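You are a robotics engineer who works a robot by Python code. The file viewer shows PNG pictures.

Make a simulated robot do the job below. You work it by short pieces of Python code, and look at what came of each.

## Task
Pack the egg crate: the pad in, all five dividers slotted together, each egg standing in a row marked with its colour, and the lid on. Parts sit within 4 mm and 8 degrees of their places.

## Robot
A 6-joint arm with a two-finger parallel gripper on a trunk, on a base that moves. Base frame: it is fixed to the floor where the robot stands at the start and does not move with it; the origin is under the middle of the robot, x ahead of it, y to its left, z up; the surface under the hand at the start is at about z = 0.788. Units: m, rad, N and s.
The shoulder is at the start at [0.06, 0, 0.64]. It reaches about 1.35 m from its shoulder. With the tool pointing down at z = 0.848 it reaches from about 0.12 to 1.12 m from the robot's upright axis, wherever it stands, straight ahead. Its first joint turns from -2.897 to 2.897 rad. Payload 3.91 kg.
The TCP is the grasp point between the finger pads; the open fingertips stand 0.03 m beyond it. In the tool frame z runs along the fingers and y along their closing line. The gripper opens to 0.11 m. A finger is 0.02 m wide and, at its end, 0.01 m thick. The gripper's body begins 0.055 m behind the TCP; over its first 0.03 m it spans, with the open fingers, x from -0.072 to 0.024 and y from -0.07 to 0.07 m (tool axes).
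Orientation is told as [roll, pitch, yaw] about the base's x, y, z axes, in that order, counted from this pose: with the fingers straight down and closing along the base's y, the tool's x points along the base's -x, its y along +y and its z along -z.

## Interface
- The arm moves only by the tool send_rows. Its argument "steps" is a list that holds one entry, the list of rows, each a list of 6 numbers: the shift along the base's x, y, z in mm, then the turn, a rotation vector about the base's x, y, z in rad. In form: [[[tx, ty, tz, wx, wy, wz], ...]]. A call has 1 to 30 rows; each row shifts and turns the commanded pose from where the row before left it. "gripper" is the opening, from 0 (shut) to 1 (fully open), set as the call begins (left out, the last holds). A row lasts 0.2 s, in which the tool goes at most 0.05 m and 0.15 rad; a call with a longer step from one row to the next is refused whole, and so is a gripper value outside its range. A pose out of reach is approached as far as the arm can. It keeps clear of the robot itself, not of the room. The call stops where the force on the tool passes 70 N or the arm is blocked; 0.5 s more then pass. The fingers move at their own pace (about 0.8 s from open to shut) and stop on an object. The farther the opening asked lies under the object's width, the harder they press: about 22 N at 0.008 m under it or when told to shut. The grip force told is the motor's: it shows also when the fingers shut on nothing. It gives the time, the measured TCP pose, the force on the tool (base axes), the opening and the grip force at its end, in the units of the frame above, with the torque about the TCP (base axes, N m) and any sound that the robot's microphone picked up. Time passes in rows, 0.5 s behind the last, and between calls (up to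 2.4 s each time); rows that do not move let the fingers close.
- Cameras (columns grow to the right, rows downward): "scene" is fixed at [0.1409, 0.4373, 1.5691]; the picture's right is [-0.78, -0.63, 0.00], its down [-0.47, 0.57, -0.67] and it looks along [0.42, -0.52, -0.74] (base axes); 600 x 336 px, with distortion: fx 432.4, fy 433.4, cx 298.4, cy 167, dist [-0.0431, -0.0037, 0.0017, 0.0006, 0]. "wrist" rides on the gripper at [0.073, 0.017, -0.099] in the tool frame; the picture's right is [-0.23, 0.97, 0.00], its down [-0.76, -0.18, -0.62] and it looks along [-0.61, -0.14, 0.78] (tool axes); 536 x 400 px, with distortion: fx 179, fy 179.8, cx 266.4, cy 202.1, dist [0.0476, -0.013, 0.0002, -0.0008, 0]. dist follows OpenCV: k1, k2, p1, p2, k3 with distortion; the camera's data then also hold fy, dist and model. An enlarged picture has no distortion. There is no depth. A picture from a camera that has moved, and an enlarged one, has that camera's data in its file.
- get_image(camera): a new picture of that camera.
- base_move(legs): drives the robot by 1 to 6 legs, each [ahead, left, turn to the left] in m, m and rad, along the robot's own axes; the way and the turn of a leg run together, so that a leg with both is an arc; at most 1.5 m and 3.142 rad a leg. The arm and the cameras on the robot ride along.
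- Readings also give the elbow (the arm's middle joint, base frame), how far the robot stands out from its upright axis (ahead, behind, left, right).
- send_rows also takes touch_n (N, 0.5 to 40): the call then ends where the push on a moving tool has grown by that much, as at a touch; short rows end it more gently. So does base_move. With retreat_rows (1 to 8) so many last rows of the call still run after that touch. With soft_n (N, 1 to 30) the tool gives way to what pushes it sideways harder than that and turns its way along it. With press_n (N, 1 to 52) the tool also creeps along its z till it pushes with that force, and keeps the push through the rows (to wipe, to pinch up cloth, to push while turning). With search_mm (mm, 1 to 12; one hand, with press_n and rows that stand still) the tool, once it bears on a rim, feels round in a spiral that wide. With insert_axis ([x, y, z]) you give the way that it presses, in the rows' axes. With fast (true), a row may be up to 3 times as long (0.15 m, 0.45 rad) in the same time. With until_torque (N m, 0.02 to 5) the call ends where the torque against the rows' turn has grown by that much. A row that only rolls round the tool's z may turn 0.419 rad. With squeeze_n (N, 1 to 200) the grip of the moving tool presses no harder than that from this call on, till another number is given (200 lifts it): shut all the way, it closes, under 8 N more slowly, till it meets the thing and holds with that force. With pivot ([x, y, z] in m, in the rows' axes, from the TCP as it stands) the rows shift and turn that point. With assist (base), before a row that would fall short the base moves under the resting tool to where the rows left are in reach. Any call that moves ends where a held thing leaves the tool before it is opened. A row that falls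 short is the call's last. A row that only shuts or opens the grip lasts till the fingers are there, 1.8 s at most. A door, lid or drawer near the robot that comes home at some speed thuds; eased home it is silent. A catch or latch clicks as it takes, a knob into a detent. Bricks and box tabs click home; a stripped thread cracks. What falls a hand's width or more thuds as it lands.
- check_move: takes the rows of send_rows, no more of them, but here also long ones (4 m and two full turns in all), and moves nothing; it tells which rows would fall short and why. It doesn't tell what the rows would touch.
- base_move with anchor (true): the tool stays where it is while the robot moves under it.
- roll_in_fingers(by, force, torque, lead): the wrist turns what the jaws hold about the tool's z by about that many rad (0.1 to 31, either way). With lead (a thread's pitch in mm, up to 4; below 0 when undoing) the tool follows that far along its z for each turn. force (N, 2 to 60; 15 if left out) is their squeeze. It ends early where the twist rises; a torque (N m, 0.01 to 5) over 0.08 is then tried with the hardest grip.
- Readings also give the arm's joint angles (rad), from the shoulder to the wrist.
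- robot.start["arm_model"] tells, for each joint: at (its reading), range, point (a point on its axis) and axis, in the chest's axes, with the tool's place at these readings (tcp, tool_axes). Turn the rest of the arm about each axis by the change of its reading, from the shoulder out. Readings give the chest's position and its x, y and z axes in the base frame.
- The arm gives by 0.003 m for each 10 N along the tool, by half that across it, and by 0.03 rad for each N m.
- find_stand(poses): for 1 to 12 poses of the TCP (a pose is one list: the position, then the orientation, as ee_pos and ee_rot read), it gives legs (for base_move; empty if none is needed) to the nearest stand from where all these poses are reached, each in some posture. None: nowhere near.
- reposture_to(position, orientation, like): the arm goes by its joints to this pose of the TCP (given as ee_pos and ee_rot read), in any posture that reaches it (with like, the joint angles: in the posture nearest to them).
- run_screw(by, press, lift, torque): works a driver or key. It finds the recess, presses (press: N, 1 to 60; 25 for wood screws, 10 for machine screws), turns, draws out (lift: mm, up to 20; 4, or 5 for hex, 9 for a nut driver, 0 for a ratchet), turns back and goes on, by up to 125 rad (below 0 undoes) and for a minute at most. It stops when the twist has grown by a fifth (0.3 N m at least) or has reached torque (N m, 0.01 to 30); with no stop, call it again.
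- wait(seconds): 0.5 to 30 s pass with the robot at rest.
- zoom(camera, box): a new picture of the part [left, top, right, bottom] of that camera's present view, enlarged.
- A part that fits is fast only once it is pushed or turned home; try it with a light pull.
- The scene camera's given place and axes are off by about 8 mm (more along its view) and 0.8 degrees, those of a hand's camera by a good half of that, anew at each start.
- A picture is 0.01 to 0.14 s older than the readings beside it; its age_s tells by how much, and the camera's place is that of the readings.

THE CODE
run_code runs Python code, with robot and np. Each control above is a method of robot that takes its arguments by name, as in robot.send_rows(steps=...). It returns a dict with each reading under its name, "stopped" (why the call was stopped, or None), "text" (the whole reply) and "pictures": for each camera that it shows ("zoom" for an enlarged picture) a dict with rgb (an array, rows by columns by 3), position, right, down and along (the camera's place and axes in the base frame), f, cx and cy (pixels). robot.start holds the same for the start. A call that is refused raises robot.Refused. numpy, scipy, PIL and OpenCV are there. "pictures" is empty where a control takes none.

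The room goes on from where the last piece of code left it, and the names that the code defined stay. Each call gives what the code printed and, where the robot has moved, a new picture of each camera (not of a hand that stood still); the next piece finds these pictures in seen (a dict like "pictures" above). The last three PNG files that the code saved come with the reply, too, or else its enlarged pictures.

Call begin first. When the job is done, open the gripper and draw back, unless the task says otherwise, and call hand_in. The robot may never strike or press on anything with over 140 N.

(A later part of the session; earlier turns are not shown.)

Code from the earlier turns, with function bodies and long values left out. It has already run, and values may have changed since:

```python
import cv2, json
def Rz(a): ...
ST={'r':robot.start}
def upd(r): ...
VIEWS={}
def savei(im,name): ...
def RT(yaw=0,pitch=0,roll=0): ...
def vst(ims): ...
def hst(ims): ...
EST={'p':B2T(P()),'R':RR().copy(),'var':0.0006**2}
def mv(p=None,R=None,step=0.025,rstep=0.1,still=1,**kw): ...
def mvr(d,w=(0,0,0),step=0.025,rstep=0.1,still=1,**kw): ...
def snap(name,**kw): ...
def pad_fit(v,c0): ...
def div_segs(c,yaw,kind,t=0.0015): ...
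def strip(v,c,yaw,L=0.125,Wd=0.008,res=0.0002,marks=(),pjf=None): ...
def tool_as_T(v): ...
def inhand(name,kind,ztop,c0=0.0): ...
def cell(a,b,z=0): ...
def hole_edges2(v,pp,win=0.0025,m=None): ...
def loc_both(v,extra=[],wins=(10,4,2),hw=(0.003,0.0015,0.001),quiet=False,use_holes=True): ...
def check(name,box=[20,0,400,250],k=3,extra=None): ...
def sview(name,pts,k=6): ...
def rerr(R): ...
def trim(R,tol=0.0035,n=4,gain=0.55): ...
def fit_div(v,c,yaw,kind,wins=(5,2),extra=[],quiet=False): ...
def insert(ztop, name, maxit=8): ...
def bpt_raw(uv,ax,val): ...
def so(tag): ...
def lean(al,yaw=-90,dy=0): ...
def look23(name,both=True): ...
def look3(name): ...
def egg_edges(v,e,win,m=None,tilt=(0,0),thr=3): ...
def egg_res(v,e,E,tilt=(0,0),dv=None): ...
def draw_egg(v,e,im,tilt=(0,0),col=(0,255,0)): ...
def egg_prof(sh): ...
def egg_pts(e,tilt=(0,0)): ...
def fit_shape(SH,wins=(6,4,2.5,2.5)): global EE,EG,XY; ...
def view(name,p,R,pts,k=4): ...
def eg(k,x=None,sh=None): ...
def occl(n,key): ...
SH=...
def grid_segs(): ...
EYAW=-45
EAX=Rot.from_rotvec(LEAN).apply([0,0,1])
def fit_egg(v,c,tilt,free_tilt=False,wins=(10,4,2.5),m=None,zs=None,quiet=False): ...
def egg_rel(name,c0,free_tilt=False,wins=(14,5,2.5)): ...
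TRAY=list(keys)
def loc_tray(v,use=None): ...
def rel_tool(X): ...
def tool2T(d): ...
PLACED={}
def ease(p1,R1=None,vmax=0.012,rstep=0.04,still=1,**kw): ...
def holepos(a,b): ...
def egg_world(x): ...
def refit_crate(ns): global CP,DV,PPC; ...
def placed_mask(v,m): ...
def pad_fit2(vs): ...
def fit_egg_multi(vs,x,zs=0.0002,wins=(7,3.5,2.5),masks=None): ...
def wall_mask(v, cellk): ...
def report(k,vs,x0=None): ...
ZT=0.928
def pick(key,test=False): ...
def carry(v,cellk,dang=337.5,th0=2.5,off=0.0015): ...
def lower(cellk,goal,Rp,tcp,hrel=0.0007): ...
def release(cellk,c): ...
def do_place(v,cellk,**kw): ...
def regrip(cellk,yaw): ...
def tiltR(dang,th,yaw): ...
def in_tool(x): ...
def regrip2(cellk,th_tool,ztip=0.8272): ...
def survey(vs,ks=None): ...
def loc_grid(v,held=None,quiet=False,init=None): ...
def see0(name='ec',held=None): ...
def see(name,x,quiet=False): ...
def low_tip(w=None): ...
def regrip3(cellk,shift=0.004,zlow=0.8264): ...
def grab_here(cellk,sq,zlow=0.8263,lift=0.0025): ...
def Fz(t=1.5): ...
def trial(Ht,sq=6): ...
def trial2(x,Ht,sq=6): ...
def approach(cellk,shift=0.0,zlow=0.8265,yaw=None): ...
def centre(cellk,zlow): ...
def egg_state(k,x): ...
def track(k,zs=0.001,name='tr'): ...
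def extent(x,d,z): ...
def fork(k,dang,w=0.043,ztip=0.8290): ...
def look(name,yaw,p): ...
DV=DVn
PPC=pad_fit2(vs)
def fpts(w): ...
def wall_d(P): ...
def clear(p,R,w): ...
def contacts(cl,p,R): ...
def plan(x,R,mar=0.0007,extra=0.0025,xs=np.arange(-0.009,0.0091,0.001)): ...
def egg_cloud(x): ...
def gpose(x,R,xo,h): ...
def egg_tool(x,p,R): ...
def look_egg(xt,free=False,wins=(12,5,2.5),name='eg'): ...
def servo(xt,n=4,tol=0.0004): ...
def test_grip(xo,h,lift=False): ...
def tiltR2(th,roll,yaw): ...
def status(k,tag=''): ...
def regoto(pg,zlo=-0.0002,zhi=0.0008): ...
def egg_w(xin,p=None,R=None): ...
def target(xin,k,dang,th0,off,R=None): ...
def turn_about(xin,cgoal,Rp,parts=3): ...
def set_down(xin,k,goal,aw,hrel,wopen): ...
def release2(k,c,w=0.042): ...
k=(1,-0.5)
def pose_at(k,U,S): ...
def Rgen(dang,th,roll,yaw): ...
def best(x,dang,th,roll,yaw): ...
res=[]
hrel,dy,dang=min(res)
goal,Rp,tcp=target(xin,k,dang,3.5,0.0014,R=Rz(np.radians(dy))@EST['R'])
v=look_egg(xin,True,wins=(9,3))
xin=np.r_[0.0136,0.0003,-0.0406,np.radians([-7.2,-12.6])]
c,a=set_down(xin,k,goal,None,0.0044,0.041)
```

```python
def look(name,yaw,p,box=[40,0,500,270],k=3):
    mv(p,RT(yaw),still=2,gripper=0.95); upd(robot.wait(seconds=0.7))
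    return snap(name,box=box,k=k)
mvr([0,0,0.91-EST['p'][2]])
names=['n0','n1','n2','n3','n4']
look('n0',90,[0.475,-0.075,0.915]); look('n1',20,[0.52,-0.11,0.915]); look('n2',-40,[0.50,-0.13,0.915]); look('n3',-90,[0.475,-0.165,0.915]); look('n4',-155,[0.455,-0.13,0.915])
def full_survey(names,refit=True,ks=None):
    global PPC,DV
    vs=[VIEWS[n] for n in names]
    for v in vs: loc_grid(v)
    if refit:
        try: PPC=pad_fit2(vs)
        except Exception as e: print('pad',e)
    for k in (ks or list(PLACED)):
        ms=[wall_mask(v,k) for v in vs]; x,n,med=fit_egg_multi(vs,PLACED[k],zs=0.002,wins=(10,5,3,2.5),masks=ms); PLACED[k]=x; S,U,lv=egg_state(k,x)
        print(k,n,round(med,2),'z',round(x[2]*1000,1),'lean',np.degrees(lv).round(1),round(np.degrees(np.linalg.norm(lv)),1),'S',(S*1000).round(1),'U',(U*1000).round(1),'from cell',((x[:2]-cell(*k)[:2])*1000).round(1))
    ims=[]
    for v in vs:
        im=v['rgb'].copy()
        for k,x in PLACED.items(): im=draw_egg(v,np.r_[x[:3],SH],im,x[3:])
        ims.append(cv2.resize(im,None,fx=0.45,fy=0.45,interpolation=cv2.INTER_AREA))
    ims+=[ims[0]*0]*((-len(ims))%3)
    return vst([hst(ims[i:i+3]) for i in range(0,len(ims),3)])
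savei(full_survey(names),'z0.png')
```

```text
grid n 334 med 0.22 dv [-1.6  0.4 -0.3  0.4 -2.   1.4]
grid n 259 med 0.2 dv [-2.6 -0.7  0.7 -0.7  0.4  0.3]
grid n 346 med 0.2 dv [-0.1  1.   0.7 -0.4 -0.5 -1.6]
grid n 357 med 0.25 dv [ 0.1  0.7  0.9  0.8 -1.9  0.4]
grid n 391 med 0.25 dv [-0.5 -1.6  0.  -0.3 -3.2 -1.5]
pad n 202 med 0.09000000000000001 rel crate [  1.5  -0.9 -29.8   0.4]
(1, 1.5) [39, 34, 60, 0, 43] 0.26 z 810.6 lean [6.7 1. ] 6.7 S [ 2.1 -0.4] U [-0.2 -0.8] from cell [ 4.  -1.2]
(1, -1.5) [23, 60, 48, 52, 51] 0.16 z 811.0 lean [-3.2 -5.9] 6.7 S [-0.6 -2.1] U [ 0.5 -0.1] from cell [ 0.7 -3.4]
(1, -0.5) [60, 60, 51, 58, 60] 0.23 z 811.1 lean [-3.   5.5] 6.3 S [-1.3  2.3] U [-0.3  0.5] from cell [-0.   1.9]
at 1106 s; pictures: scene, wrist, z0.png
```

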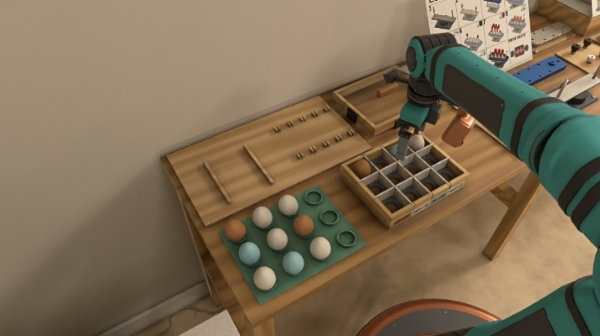

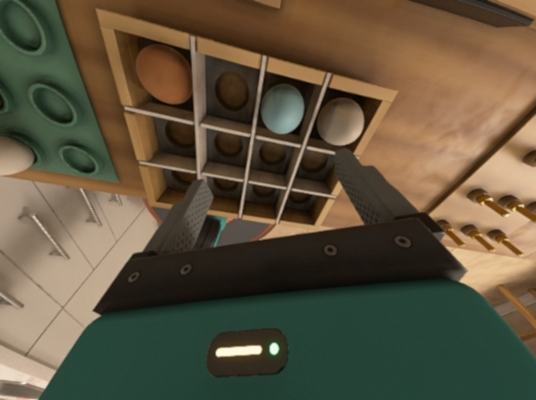

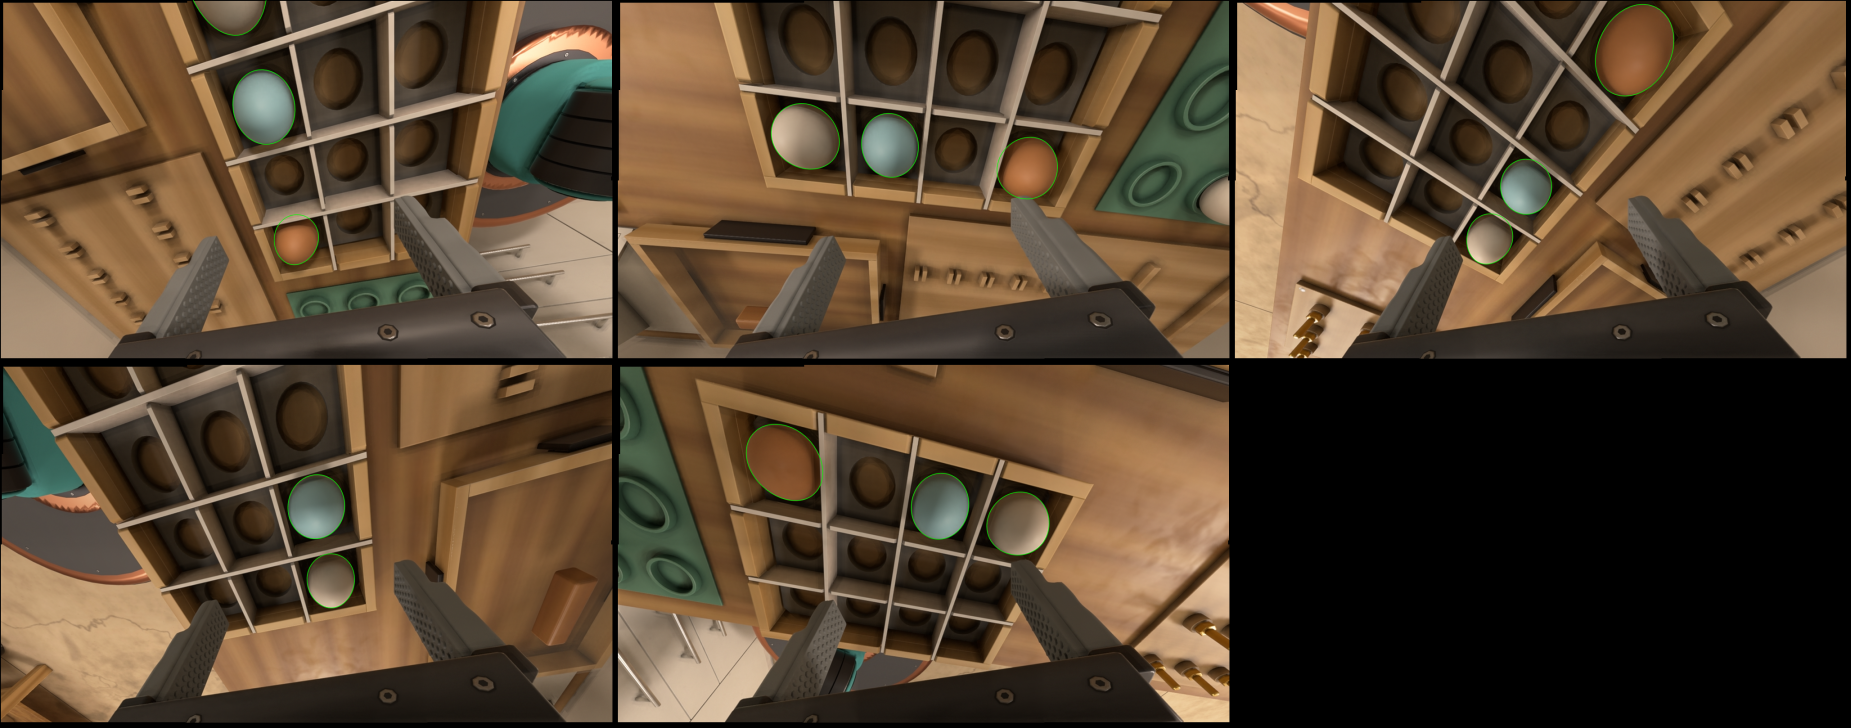

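```python
hp=holepos(1,1.5)
names=['o0','o1','o2','o3']
for n,yaw in zip(names,(-150,-90,-30,45)):
    look(n,yaw,[hp[0]-0.005*np.cos(np.radians(yaw)),hp[1]-0.005*np.sin(np.radians(yaw)),0.905])
savei(full_survey(names,ks=[(1,1.5)]),'z0.png')
```

```text
grid n 223 med 0.25 dv [-0.7 -2.   1.1 -0.1  0.6 -0.1]
grid n 219 med 0.24 dv [ 1.1 -1.1 -0.3 -0.7 -1.1 -0.1]
grid n 398 med 0.24 dv [-1.4  0.3 -0.  -0.7 -0.9  1.5]
grid n 260 med 0.23 dv [-0.2  0.  -0.  -0.8  3.3  0.5]
pad n 87 med 0.08600000000000001 rel crate [  1.4  -0.8 -29.8   0.2]
(1, 1.5) [45, 53, 60, 60] 0.2 z 810.9 lean [ 6.7 -0.3] 6.7 S [ 2.1 -0.4] U [-0.2 -0.3] from cell [ 4.  -1.3]
at 1120 s; pictures: scene, wrist, z0.png
```

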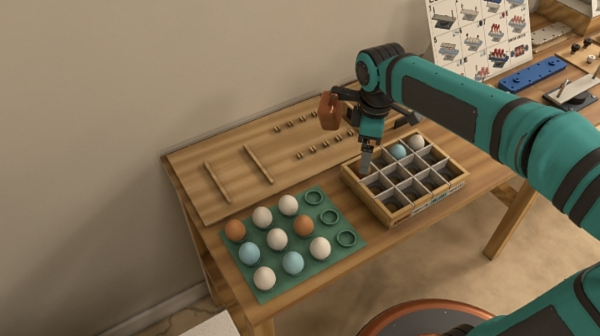

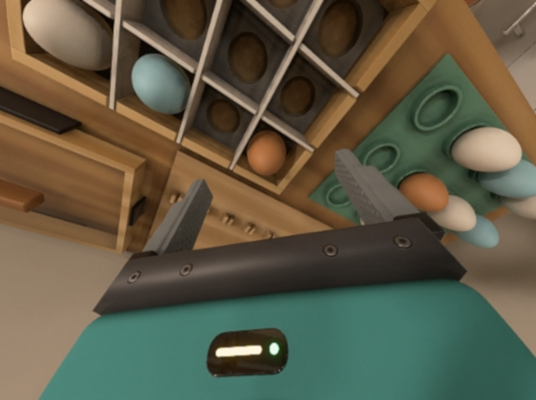

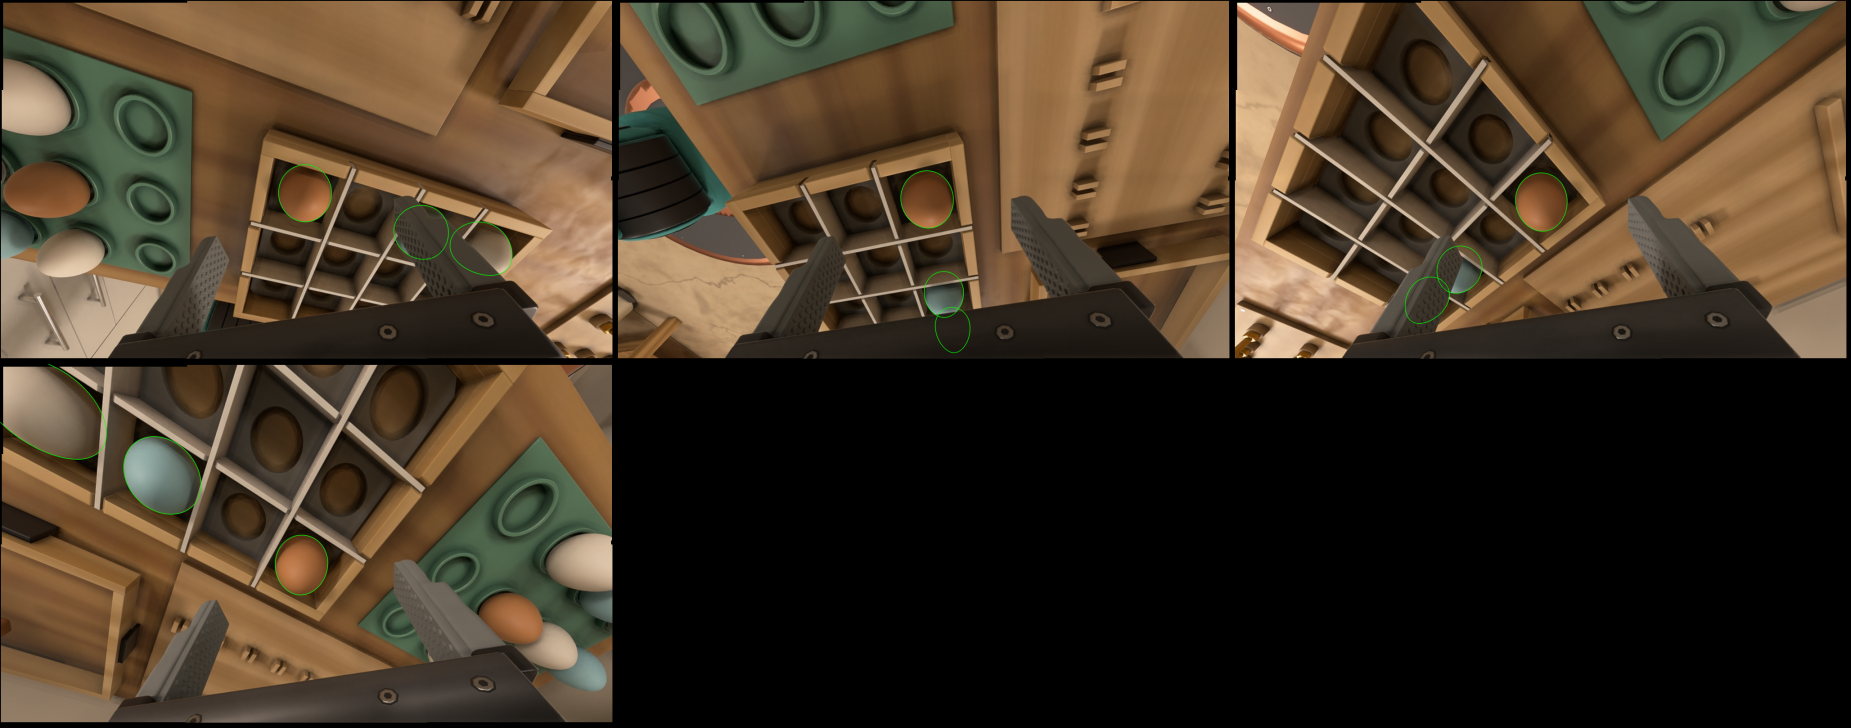

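```python
k=(1,1.5)
v=VIEWS['o2']; x1,n,med=fit_egg_multi([v],PLACED[k],masks=[wall_mask(v,k)]); print('single view check',np.degrees([x1[4],-x1[3]]),egg_state(k,x1)[0]*1000)
d=fork(k,207,w=0.043,ztip=0.8295); ims=[track(k)['im']]
for s in (0.004,0.003,0.002,0.002):
    r=mvr(np.r_[d*s,0],step=0.0007,still=2,touch_n=2); v=track(k); ims.append(v['im'])
    S,U,lv=egg_state(k,PLACED[k])
    if r['stopped'] or S@d>0.0018: break
savei(hst(ims[:3]),'z1.png'); savei(hst(ims[3:]),'z0.png')
```

```text
single view check [ 6.2104 -0.1783] [ 2.0331 -0.3659]
yaw -63 width 0.03537836120699006
trim [-3.6  4.9 -4.8]
  n [43] med 0.13 S [ 2.2 -0.4] U [ 0.1 -0.1] lean [ 6.2 -1.1] z 810.8 tool [2.1 0.6] low 830.1 F [ 0.1 -0.  -0.3]
  n [42] med 0.1 S [ 2.2 -0.4] U [ 0.1 -0.2] lean [ 6.1 -0.6] z 811.1 tool [-1.4 -1.7] low 829.9 F [ 0.2  0.2 -0.3]
  n [46] med 0.16 S [ 1.2 -1.5] U [ 0.2 -0.2] lean [ 3.1 -3.9] z 811.1 tool [-4.  -2.9] low 830.5 F [0.1 0.4 0.1]
  n [49] med 0.15 S [ 0.5 -2. ] U [ 0.1 -0.1] lean [ 1.2 -5.6] z 811.1 tool [-5.2 -3.6] low 829.9 F [0.3 0.1 0.4]
  n [49] med 0.17 S [-0.7 -1.9] U [0.6 0.1] lean [-3.8 -6. ] z 810.9 tool [-7.5 -4.5] low 830.2 F [0.2 0.3 0.8]
at 1134 s; pictures: scene, wrist, z1.png, z0.png
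```

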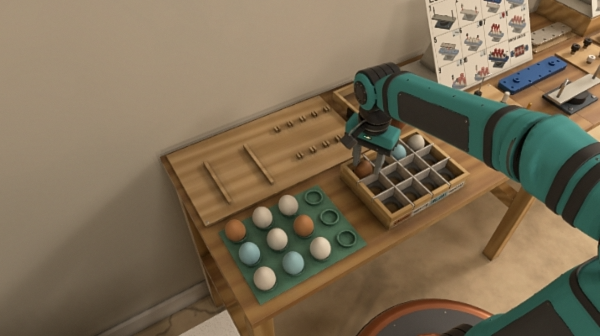

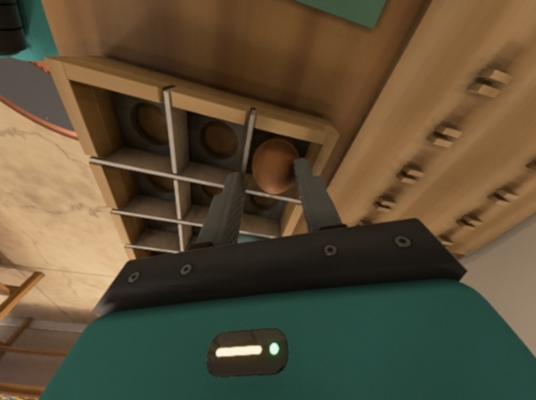

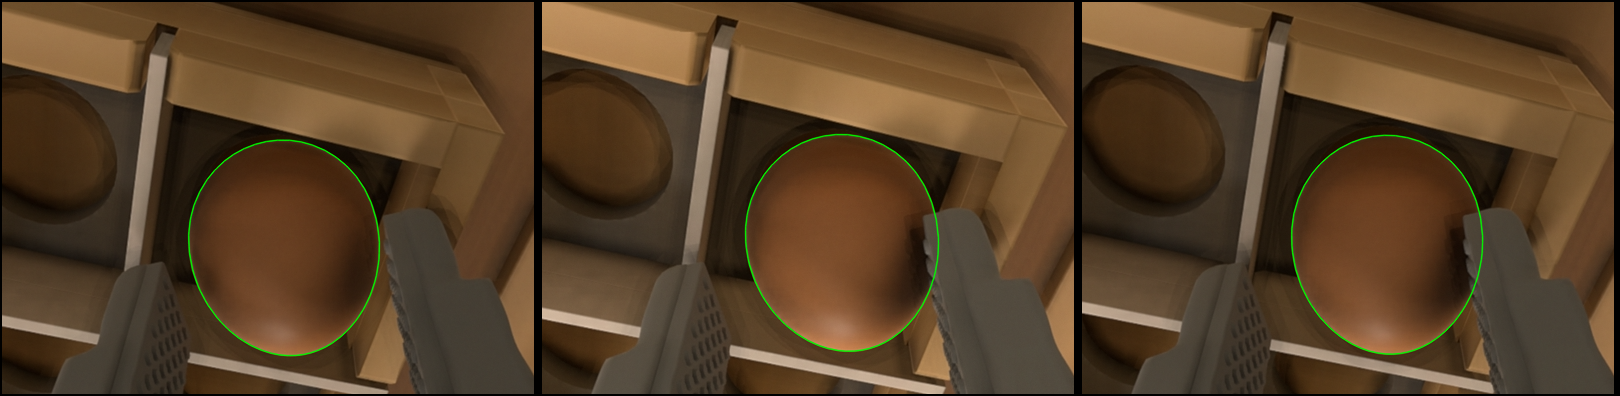

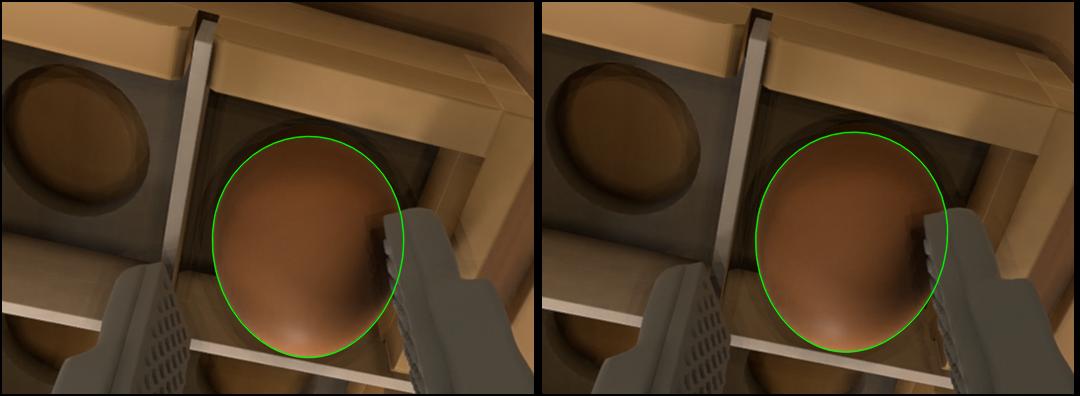

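```python
mvr(np.r_[-d*0.002,0.001],step=0.0007,still=2); track(k); mvr([0,0,0.03],step=0.005)
names=['o0','o1','o2']
for n,yaw in zip(names,(-110,-30,45)):
    look(n,yaw,[hp[0]-0.005*np.cos(np.radians(yaw)),hp[1]-0.005*np.sin(np.radians(yaw)),0.905])
savei(full_survey(names,ks=[(1,1.5)]),'z0.png')
```

```text
n [50] med 0.22 S [-0.8 -1.9] U [0.8 0.2] lean [-4.6 -6. ] z 810.9 tool [-5.9 -3.9] low 830.2 F [0.2 0.3 0.1]
grid n 215 med 0.24 dv [-0.3 -0.1  0.8 -0.7 -0.  -1.1]
grid n 394 med 0.22 dv [-0.   0.6  1.1 -1.   0.6 -1.2]
grid n 257 med 0.22 dv [ 0.   0.7  0.7 -0.   4.2 -0.7]
pad n 83 med 0.082 rel crate [  1.4  -0.8 -29.8  -0. ]
(1, 1.5) [60, 60, 48] 0.19 z 810.8 lean [-4.4 -6.1] 7.5 S [-0.9 -1.8] U [0.6 0.3] from cell [ 0.2 -3. ]
at 1149 s; pictures: scene, wrist, z0.png
```

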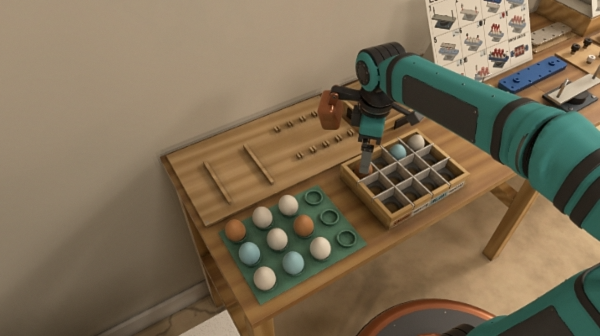

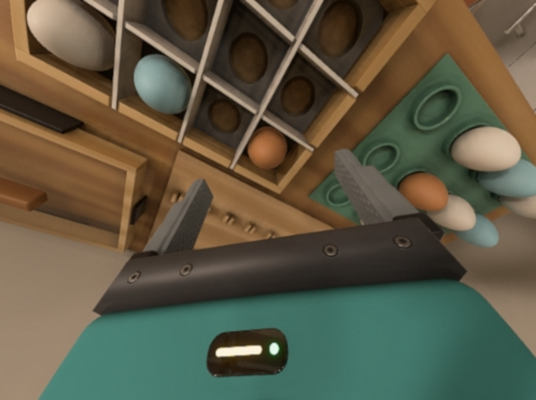

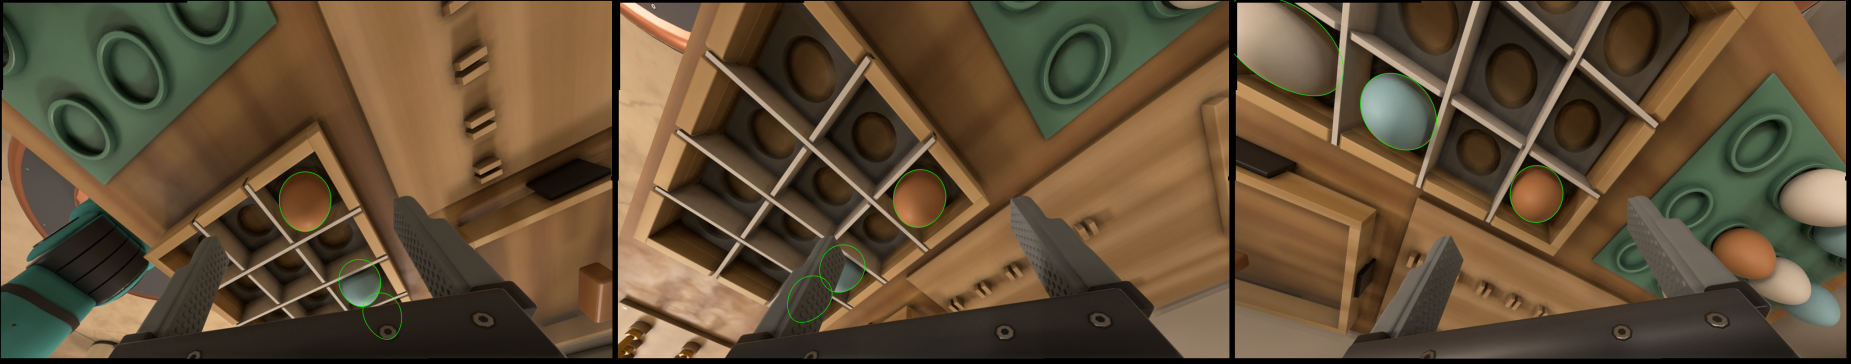

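```python
def do_place2(v,k,dang=150,th0=3.0,off=0.0019):
    xin=v['x'].copy(); xin[3:]*=0.7
    goal,Rp,tcp=target(xin,k,dang,th0,off,R=RT(EYAW))
    ease(EST['p']+EAX*0.02,vmax=0.006,still=0); ease([EST['p'][0],EST['p'][1],ZT],Rp,still=0)
    ease([tcp[0],tcp[1],ZT],vmax=0.025); trim(Rp,tol=0.008,n=2)
    ease([tcp[0],tcp[1],0.899],vmax=0.008,still=2)
    ve=egg_rel('eg4',xin[:3],True); assert np.abs(ve['x'][:3]-xin[:3]).max()<0.002
    xin=np.r_[ve['x'][:3],(ve['x'][3:]+v['x'][3:])/2*0.8]
    g=see0(held=xin[:3]); goal,Rp,tcp=target(xin,k,dang,th0,off)
    c,a=egg_w(xin); print(' hover err',((c-goal)*1000).round(1),'lean',np.degrees(a[:2]).round(1))
    if np.abs(rerr(Rp)).max()>0.012:
        ease(tcp+[0,0,c[2]-goal[2]],Rp,still=2); g=see0(held=xin[:3]); c,a=egg_w(xin)
    r=mvr(goal+[0,0,0.007]-c,step=0.004,touch_n=3); assert not r['stopped']
    g=see0(held=xin[:3]); c,a=egg_w(xin); tcp=EST['p']+goal-c
    dzs=np.arange(0.0008,0.005,0.0001); cl=np.array([clear(tcp+[0,0,dz],EST['R'],0.043) for dz in dzs]); hrel=dzs[np.argmax(cl>0.0007)]; print(' hrel',round(hrel*1000,1))
    mvr((goal-c)*[0.8,0.8,1]+[0,0,hrel+0.0015],step=0.001,still=2)
    c,a=set_down(xin,k,goal,None,hrel,0.043)
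    return release2(k,c,w=0.043)
v=pick((0,1)); TRAY.remove((0,1)); savei(v['im'],'z1.png')
savei(do_place2(v,(1,0.5)),'z0.png')
```

```text
trim [-0.2  6.4 -1.8]
egg n 54 med 0.09 c [  1.6   0.1 -47.1] tilt [1.1 0. ]
egg n 53 med 0.1 c [  1.1   0.6 -47.2] tilt [ 1.1 -0. ]
egg n 53 med 0.15 c [  0.5   0.3 -47. ] tilt [1.3 0.4]
egg n 53 med 0.13 c [  0.4   0.4 -47.1] tilt [1.3 0.5]
egg n 40 med 0.07 c [ -0.3   0.3 -45.8] tilt [ 1.9 -1.3]
picked (0, 1) white w 0.0339 0.0339 ff 5.2
trim [ 3.2 -4.  -1. ]
egg n 37 med 0.1 c [ -0.4   0.2 -45.9] tilt [ 1.6 -1.1]
 hover err [ 1.  1. 43.] lean [-2.9  1.4]
 hrel 1.0
  err [-0.3 -0.5  2.8] lean [-2.9  1.4] clear 2.5
  err [-0.1  0.3  1.3] lean [-2.9  1.4] clear 1.0
grid n 323 med 0.26 dv [-0.4  0.7 -0.9  0.6 -0.1 -0.9]
(1, 0.5) n [49] med 0.17 off [-2.3  1.6] lean(u,v) [-3.7  1.8] |lean| 4.1 z 811.3
S [-2.   1.5] U [-0.7  0.9]
at 1182 s; pictures: scene, wrist, z1.png, z0.png
```

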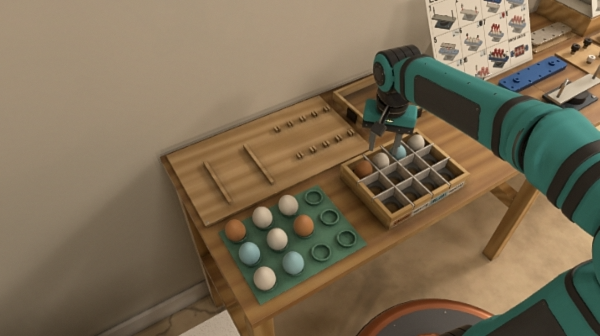

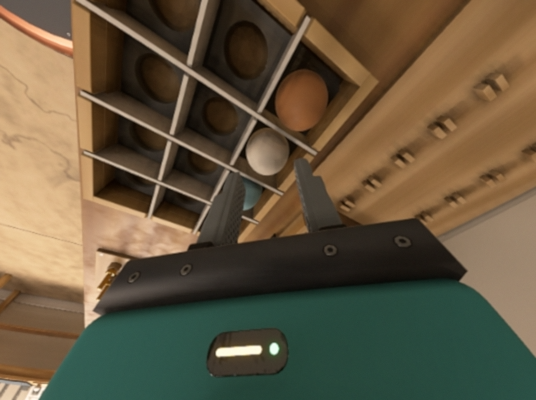

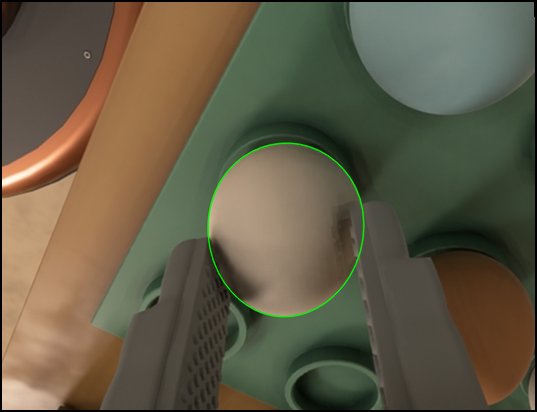

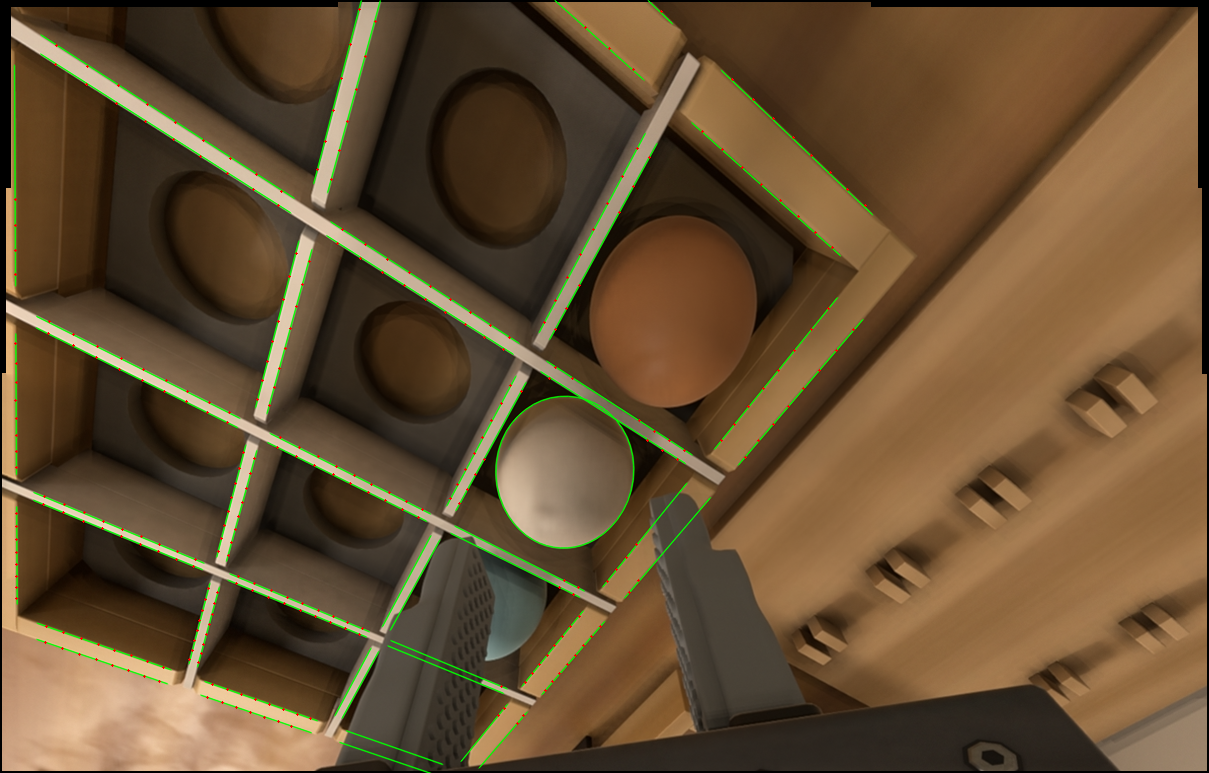

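```python
H=0.0155
v=pick((1,2)); TRAY.remove((1,2)); im1=do_place2(v,(0,-1.5)); savei(im1,'z1.png')
v=pick((0,2)); TRAY.remove((0,2)); savei(do_place2(v,(0,-0.5)),'z0.png')
```

```text
trim [ 0.5 -5.6  2.1]
egg n 56 med 0.16 c [ -0.8  -0.4 -46.5] tilt [0.4 0.3]
egg n 55 med 0.15 c [ -0.8  -0.3 -46.2] tilt [0.4 0.2]
egg n 54 med 0.15 c [ -0.1  -0.1 -45.4] tilt [0.3 0.5]
egg n 39 med 0.06 c [  0.1   0.1 -45.2] tilt [ 0.5 -0.3]
picked (1, 2) white w 0.0344 0.0344 ff 5.5
trim [-2.9  2.7 -0.7]
egg n 39 med 0.08 c [ -0.   -0.  -45.2] tilt [0.1 0.1]
 hover err [-0.4  2.3 42.7] lean [-2.5  1.5]
 hrel 1.8
  err [ 0.7 -0.4  2.5] lean [-2.4  1.5] clear 1.5
  err [-0.4 -0.4  2.1] lean [-2.4  1.5] clear 1.1
  err [-0.1  0.2  1.7] lean [-2.4  1.5] clear 0.7
grid n 241 med 0.19 dv [-0.7 -0.   0.8 -0.1 -1.7  0.1]
(0, -1.5) n [48] med 0.18 off [-2.1  1.4] lean(u,v) [-2.8  1. ] |lean| 3.0 z 811.3
S [-1.9  1.4] U [-0.9  1. ]
trim [-1.6 -4.9  1.9]
egg n 53 med 0.14 c [ -0.4   0.  -46.5] tilt [0.9 1.3]
egg n 40 med 0.1 c [ -0.1   0.1 -45.5] tilt [ 0.6 -0.7]
picked (0, 2) blue w 0.0344 0.0344 ff 6.0
trim [ 4.7 -3.2 -0.3]
egg n 39 med 0.07 c [ -0.2   0.  -45.5] tilt [ 0.3 -0.4]
 hover err [-0.3  1.4 44.7] lean [-2.7  1.3]
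 hrel 1.6
  err [-0.   0.6  4. ] lean [-2.7  1.2] clear 3.1
  err [-0.4  0.6  1.7] lean [-2.7  1.3] clear 0.9
  err [-0.  -0.3  1.5] lean [-2.7  1.2] clear 0.6
grid n 259 med 0.29 dv [-0.8 -0.1  0.9  0.6 -0.4 -0. ]
(0, -0.5) n [46] med 0.17 off [-1.1  2.6] lean(u,v) [-1.3  5.3] |lean| 5.5 z 811.4
S [-1.   2.2] U [-0.6  0.4]
at 1249 s; pictures: scene, wrist, z1.png, z0.png
```

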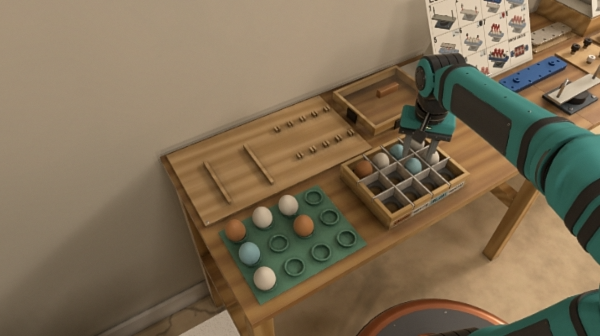

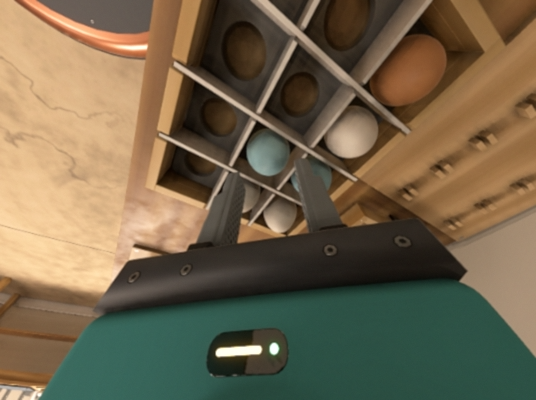

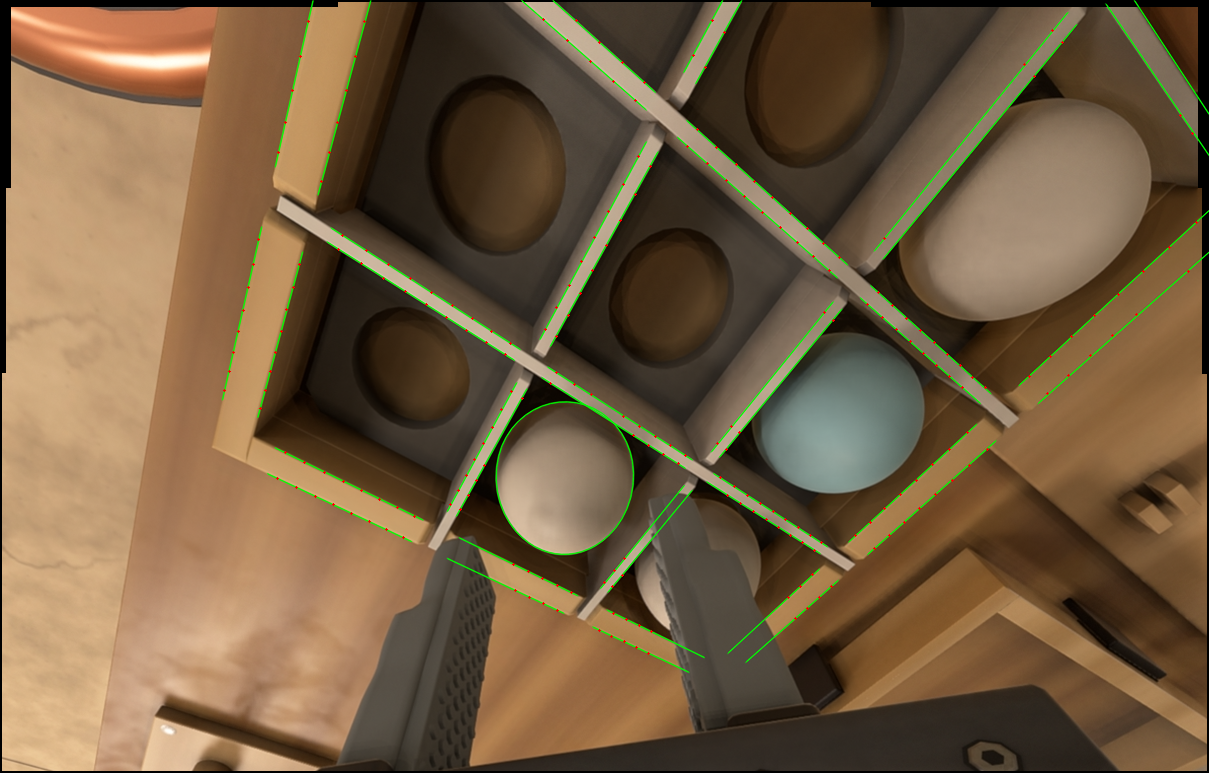

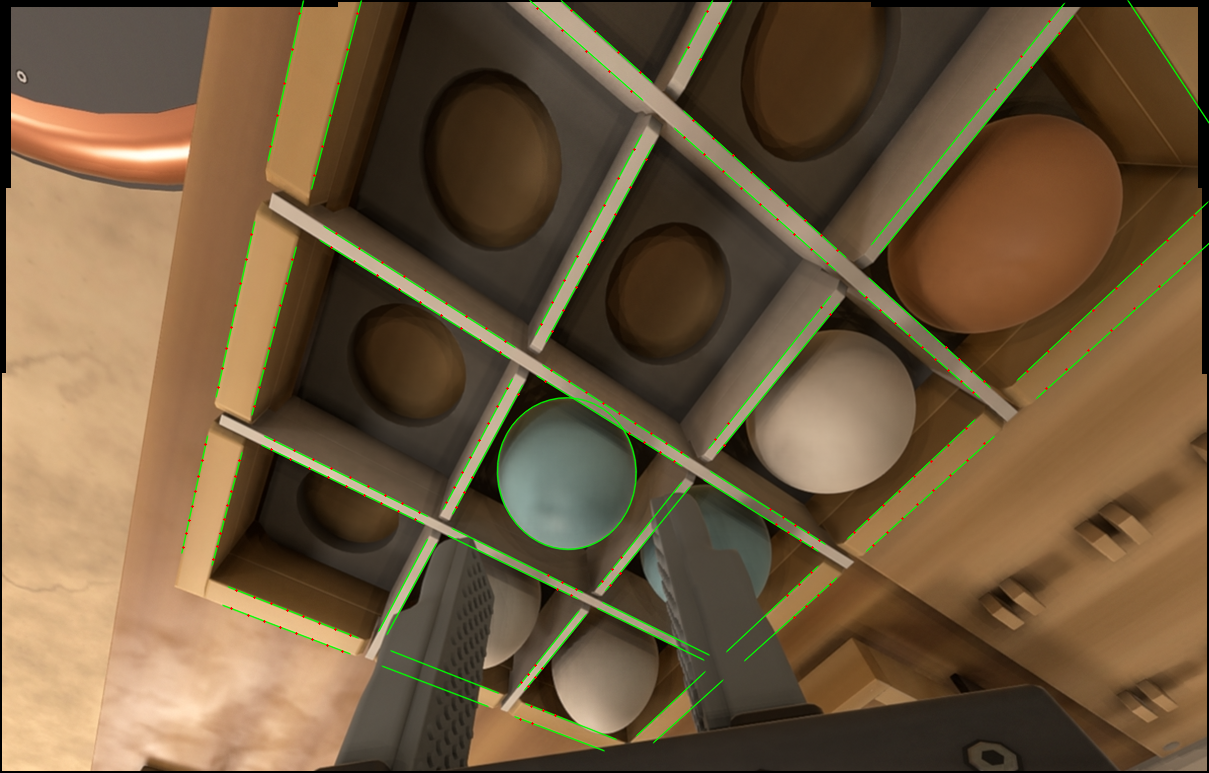

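```python
v=pick((0,3)); TRAY.remove((0,3)); savei(do_place2(v,(0,0.5),off=0.0018),'z1.png')
v=pick((1,1)); TRAY.remove((1,1)); savei(do_place2(v,(0,1.5),off=0.0018),'z0.png')
```

```text
trim [ 4.7  0.1 -1.1]
egg n 54 med 0.15 c [  0.7  -0.7 -46.3] tilt [0.6 0.4]
egg n 55 med 0.11 c [ -0.6   0.1 -46. ] tilt [0.8 0.5]
egg n 54 med 0.13 c [  0.1   0.3 -45.1] tilt [0.7 0.7]
egg n 53 med 0.1 c [ -0.3   0.5 -45.7] tilt [0.7 0.3]
egg n 39 med 0.07 c [ -0.5   0.1 -45.5] tilt [ 1.  -1.3]
picked (0, 3) white w 0.0344 0.0344 ff 6.0
trim [ 2.8 -0.6  0.6]
egg n 40 med 0.07 c [ -0.5   0.1 -45.5] tilt [ 0.5 -1.1]
 hover err [-0.2  1.8 43.4] lean [-2.7  1.6]
 hrel 1.3
  err [-0.4  0.3  2.9] lean [-2.7  1.6] clear 2.4
  err [-0.  -0.4  1.7] lean [-2.7  1.6] clear 1.1
  err [-0.1 -0.4  1.7] lean [-2.8  1.6] clear 1.1
  err [-0.1  0.1  1.5] lean [-2.8  1.6] clear 1.0
grid n 252 med 0.31 dv [-1.3  1.6 -0.1 -4.  -3.   0.3]
(0, 0.5) n [47] med 0.18 off [-2.   1.9] lean(u,v) [-3.7  3.3] |lean| 5.0 z 811.3
S [-1.8  1.7] U [-0.5  0.6]
trim [ 1.2 -0.6 -1.2]
egg n 53 med 0.15 c [  0.7  -0.1 -47. ] tilt [1.2 1.9]
egg n 52 med 0.14 c [  0.6  -0.1 -47. ] tilt [1.1 2. ]
egg n 49 med 0.11 c [ -0.1   0.  -44.7] tilt [1.1 1.5]
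egg n 51 med 0.15 c [  0.2   0.7 -46. ] tilt [1.3 1.9]
egg n 39 med 0.15 c [ -0.8   0.2 -44.7] tilt [ 2.5 -0.6]
picked (1, 1) brown w 0.0355 0.0355 ff 3.9
trim [-1.9 -1.6  0.1]
egg n 39 med 0.07 c [ -1.    0.2 -44.5] tilt [ 1.2 -0.4]
 hover err [-1.1 -0.4 44.9] lean [-2.5  1.9]
 hrel 3.4
  err [ 0.4 -0.3  5.1] lean [-2.6  1.9] clear 2.5
  err [0.5 0.2 3.9] lean [-2.6  1.9] clear 1.3
  err [0.5 0.2 3.9] lean [-2.6  1.9] clear 1.3
  err [-0.   0.1  3.8] lean [-2.6  1.9] clear 1.2
grid n 198 med 0.33 dv [-0.  -0.1  0.1 -3.5 -2.4  0.3]
(0, 1.5) n [44] med 0.17 off [-0.7  2.9] lean(u,v) [0.2 7.6] |lean| 7.6 z 811.4
S [-0.8  2.4] U [-0.8 -0.2]
at 1319 s; pictures: scene, wrist, z1.png, z0.png
```

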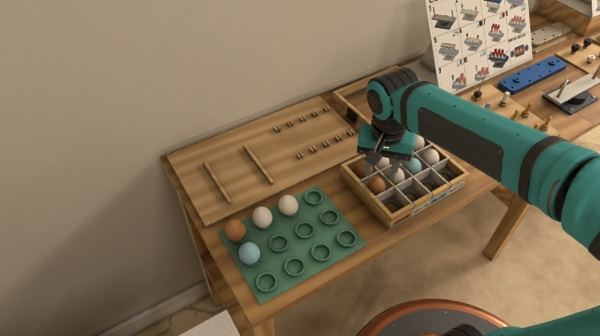

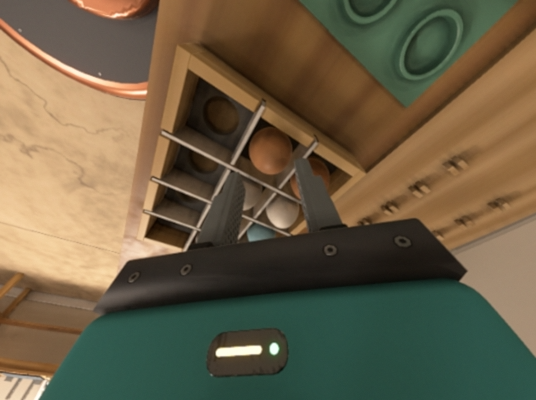

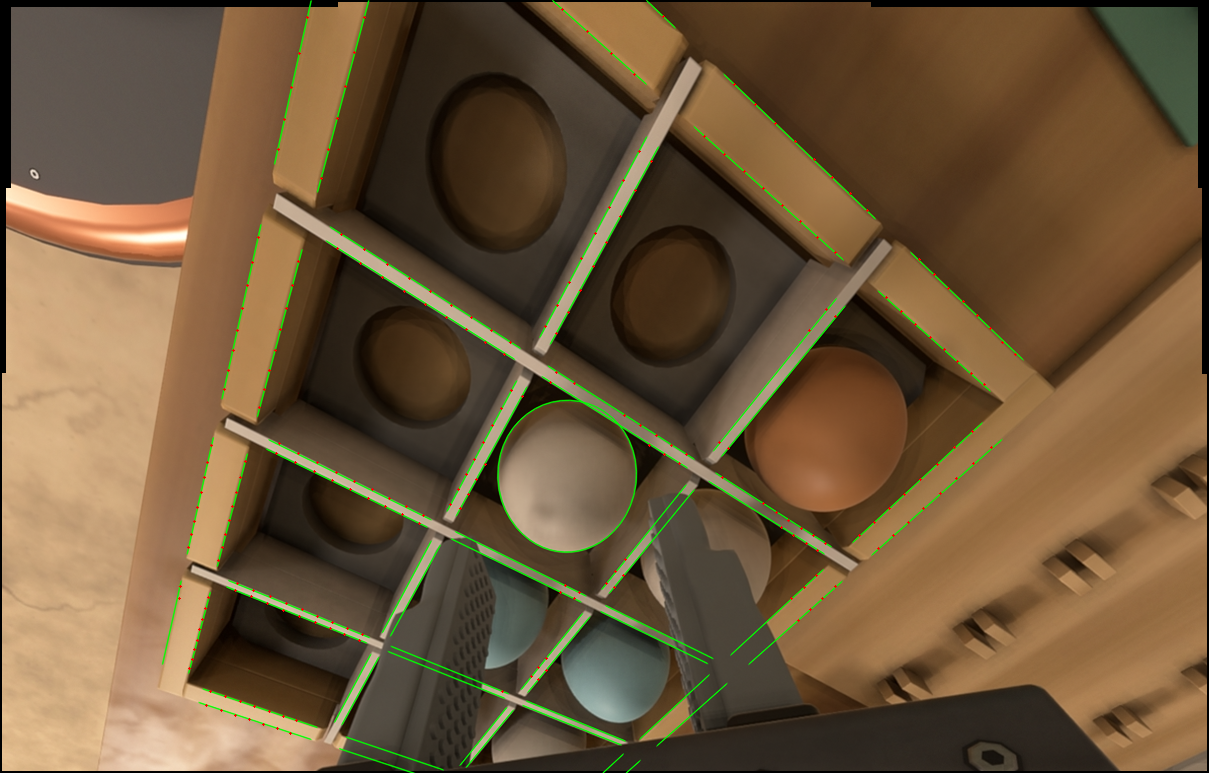

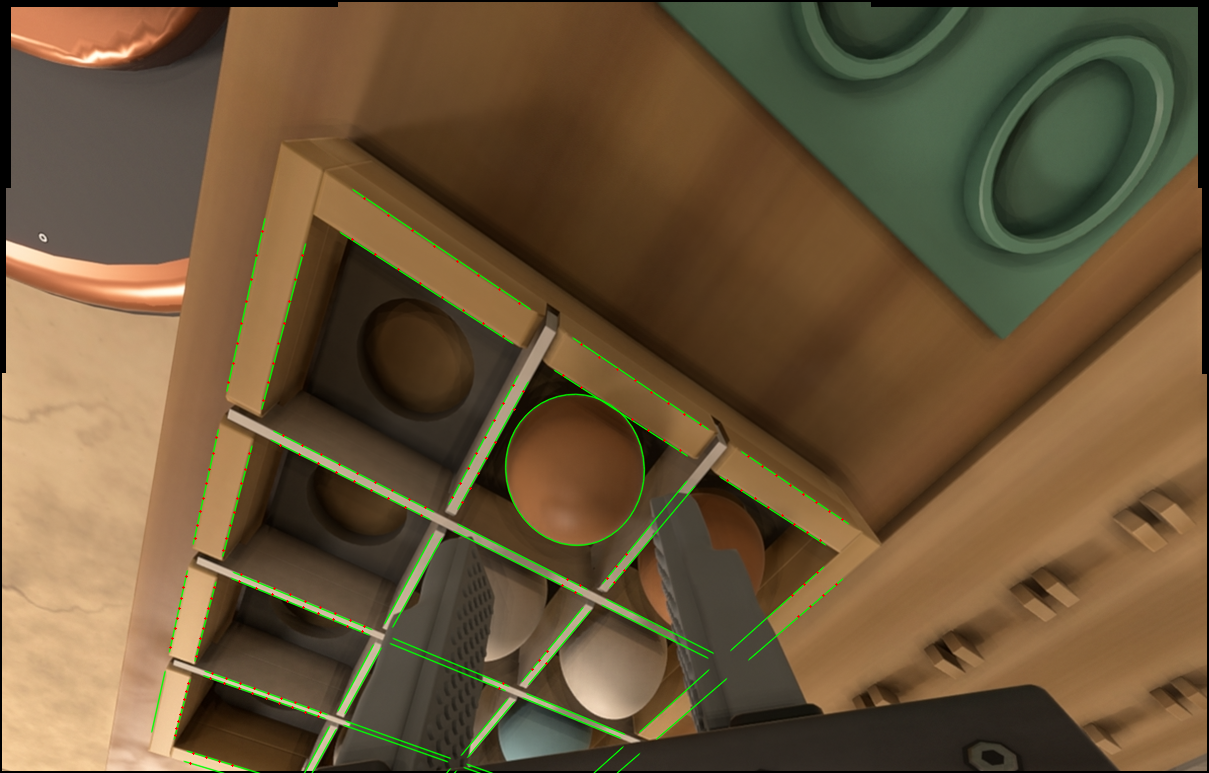

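```python
H=0.0157
v=pick((2,2)); TRAY.remove((2,2)); savei(do_place2(v,(-1,-1.5),off=0.0018),'z1.png')
v=pick((1,3)); TRAY.remove((1,3)); savei(do_place2(v,(-1,-0.5),off=0.0018),'z0.png')
```

```text
trim [ 1.9 -2.7 -1. ]
egg n 55 med 0.15 c [  0.5  -1.  -46. ] tilt [ 0.6 -0.2]
egg n 55 med 0.13 c [  0.2  -0.  -46.5] tilt [0.6 1. ]
egg n 39 med 0.06 c [ -0.4   0.1 -46.1] tilt [ 1.1 -0.2]
picked (2, 2) white w 0.0337 0.0337 ff 5.7
trim [ 4.   3.9 -1.3]
egg n 39 med 0.1 c [ -0.4   0.1 -46.3] tilt [0.9 0.5]
 hover err [-0.3  0.8 43.2] lean [-2.2  1. ]
 hrel 0.9
  err [-0.6 -0.   2.4] lean [-2.4  1.2] clear 2.2
  err [-0.1  0.   1.5] lean [-2.3  1.2] clear 1.3
grid n 190 med 0.2 dv [-0.3  0.6  0.6  0.1 -0.9 -0.3]
(-1, -1.5) n [57] med 0.15 off [ 0.2 -2.7] lean(u,v) [  3.3 -10. ] |lean| 10.5 z 811.0
S [-0. -2.] U [-1.1  1.4]
trim [-1.6 -6.3 -1. ]
egg n 51 med 0.15 c [  0.1  -0.8 -46.7] tilt [0.9 1.3]
egg n 53 med 0.14 c [ -0.4   0.2 -46.2] tilt [0.8 1. ]
egg n 40 med 0.12 c [ -0.6   0.1 -45.4] tilt [ 0.9 -1.1]
picked (1, 3) blue w 0.0344 0.0344 ff 5.6
trim [-2.3 -0.9 -1.5]
egg n 39 med 0.08 c [ -0.8   0.  -45.2] tilt [ 0.4 -0.9]
 hover err [-1.8  1.9 43.1] lean [-2.6  1.8]
 hrel 2.0
  err [-0.3 -0.1  3.8] lean [-2.6  1.8] clear 2.5
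  err [0.6 0.2 2.6] lean [-2.5  1.8] clear 1.4
  err [0.1 0.  2.6] lean [-2.5  1.8] clear 1.3
grid n 193 med 0.29 dv [-0.1  0.   0.4 -1.1  1.1  0.4]
(-1, -0.5) n [45] med 0.17 off [-1.3  2.5] lean(u,v) [-2.3  5.6] |lean| 6.0 z 811.4
S [-1.1  2.1] U [-0.4  0.2]
at 1386 s; pictures: scene, wrist, z1.png, z0.png
```

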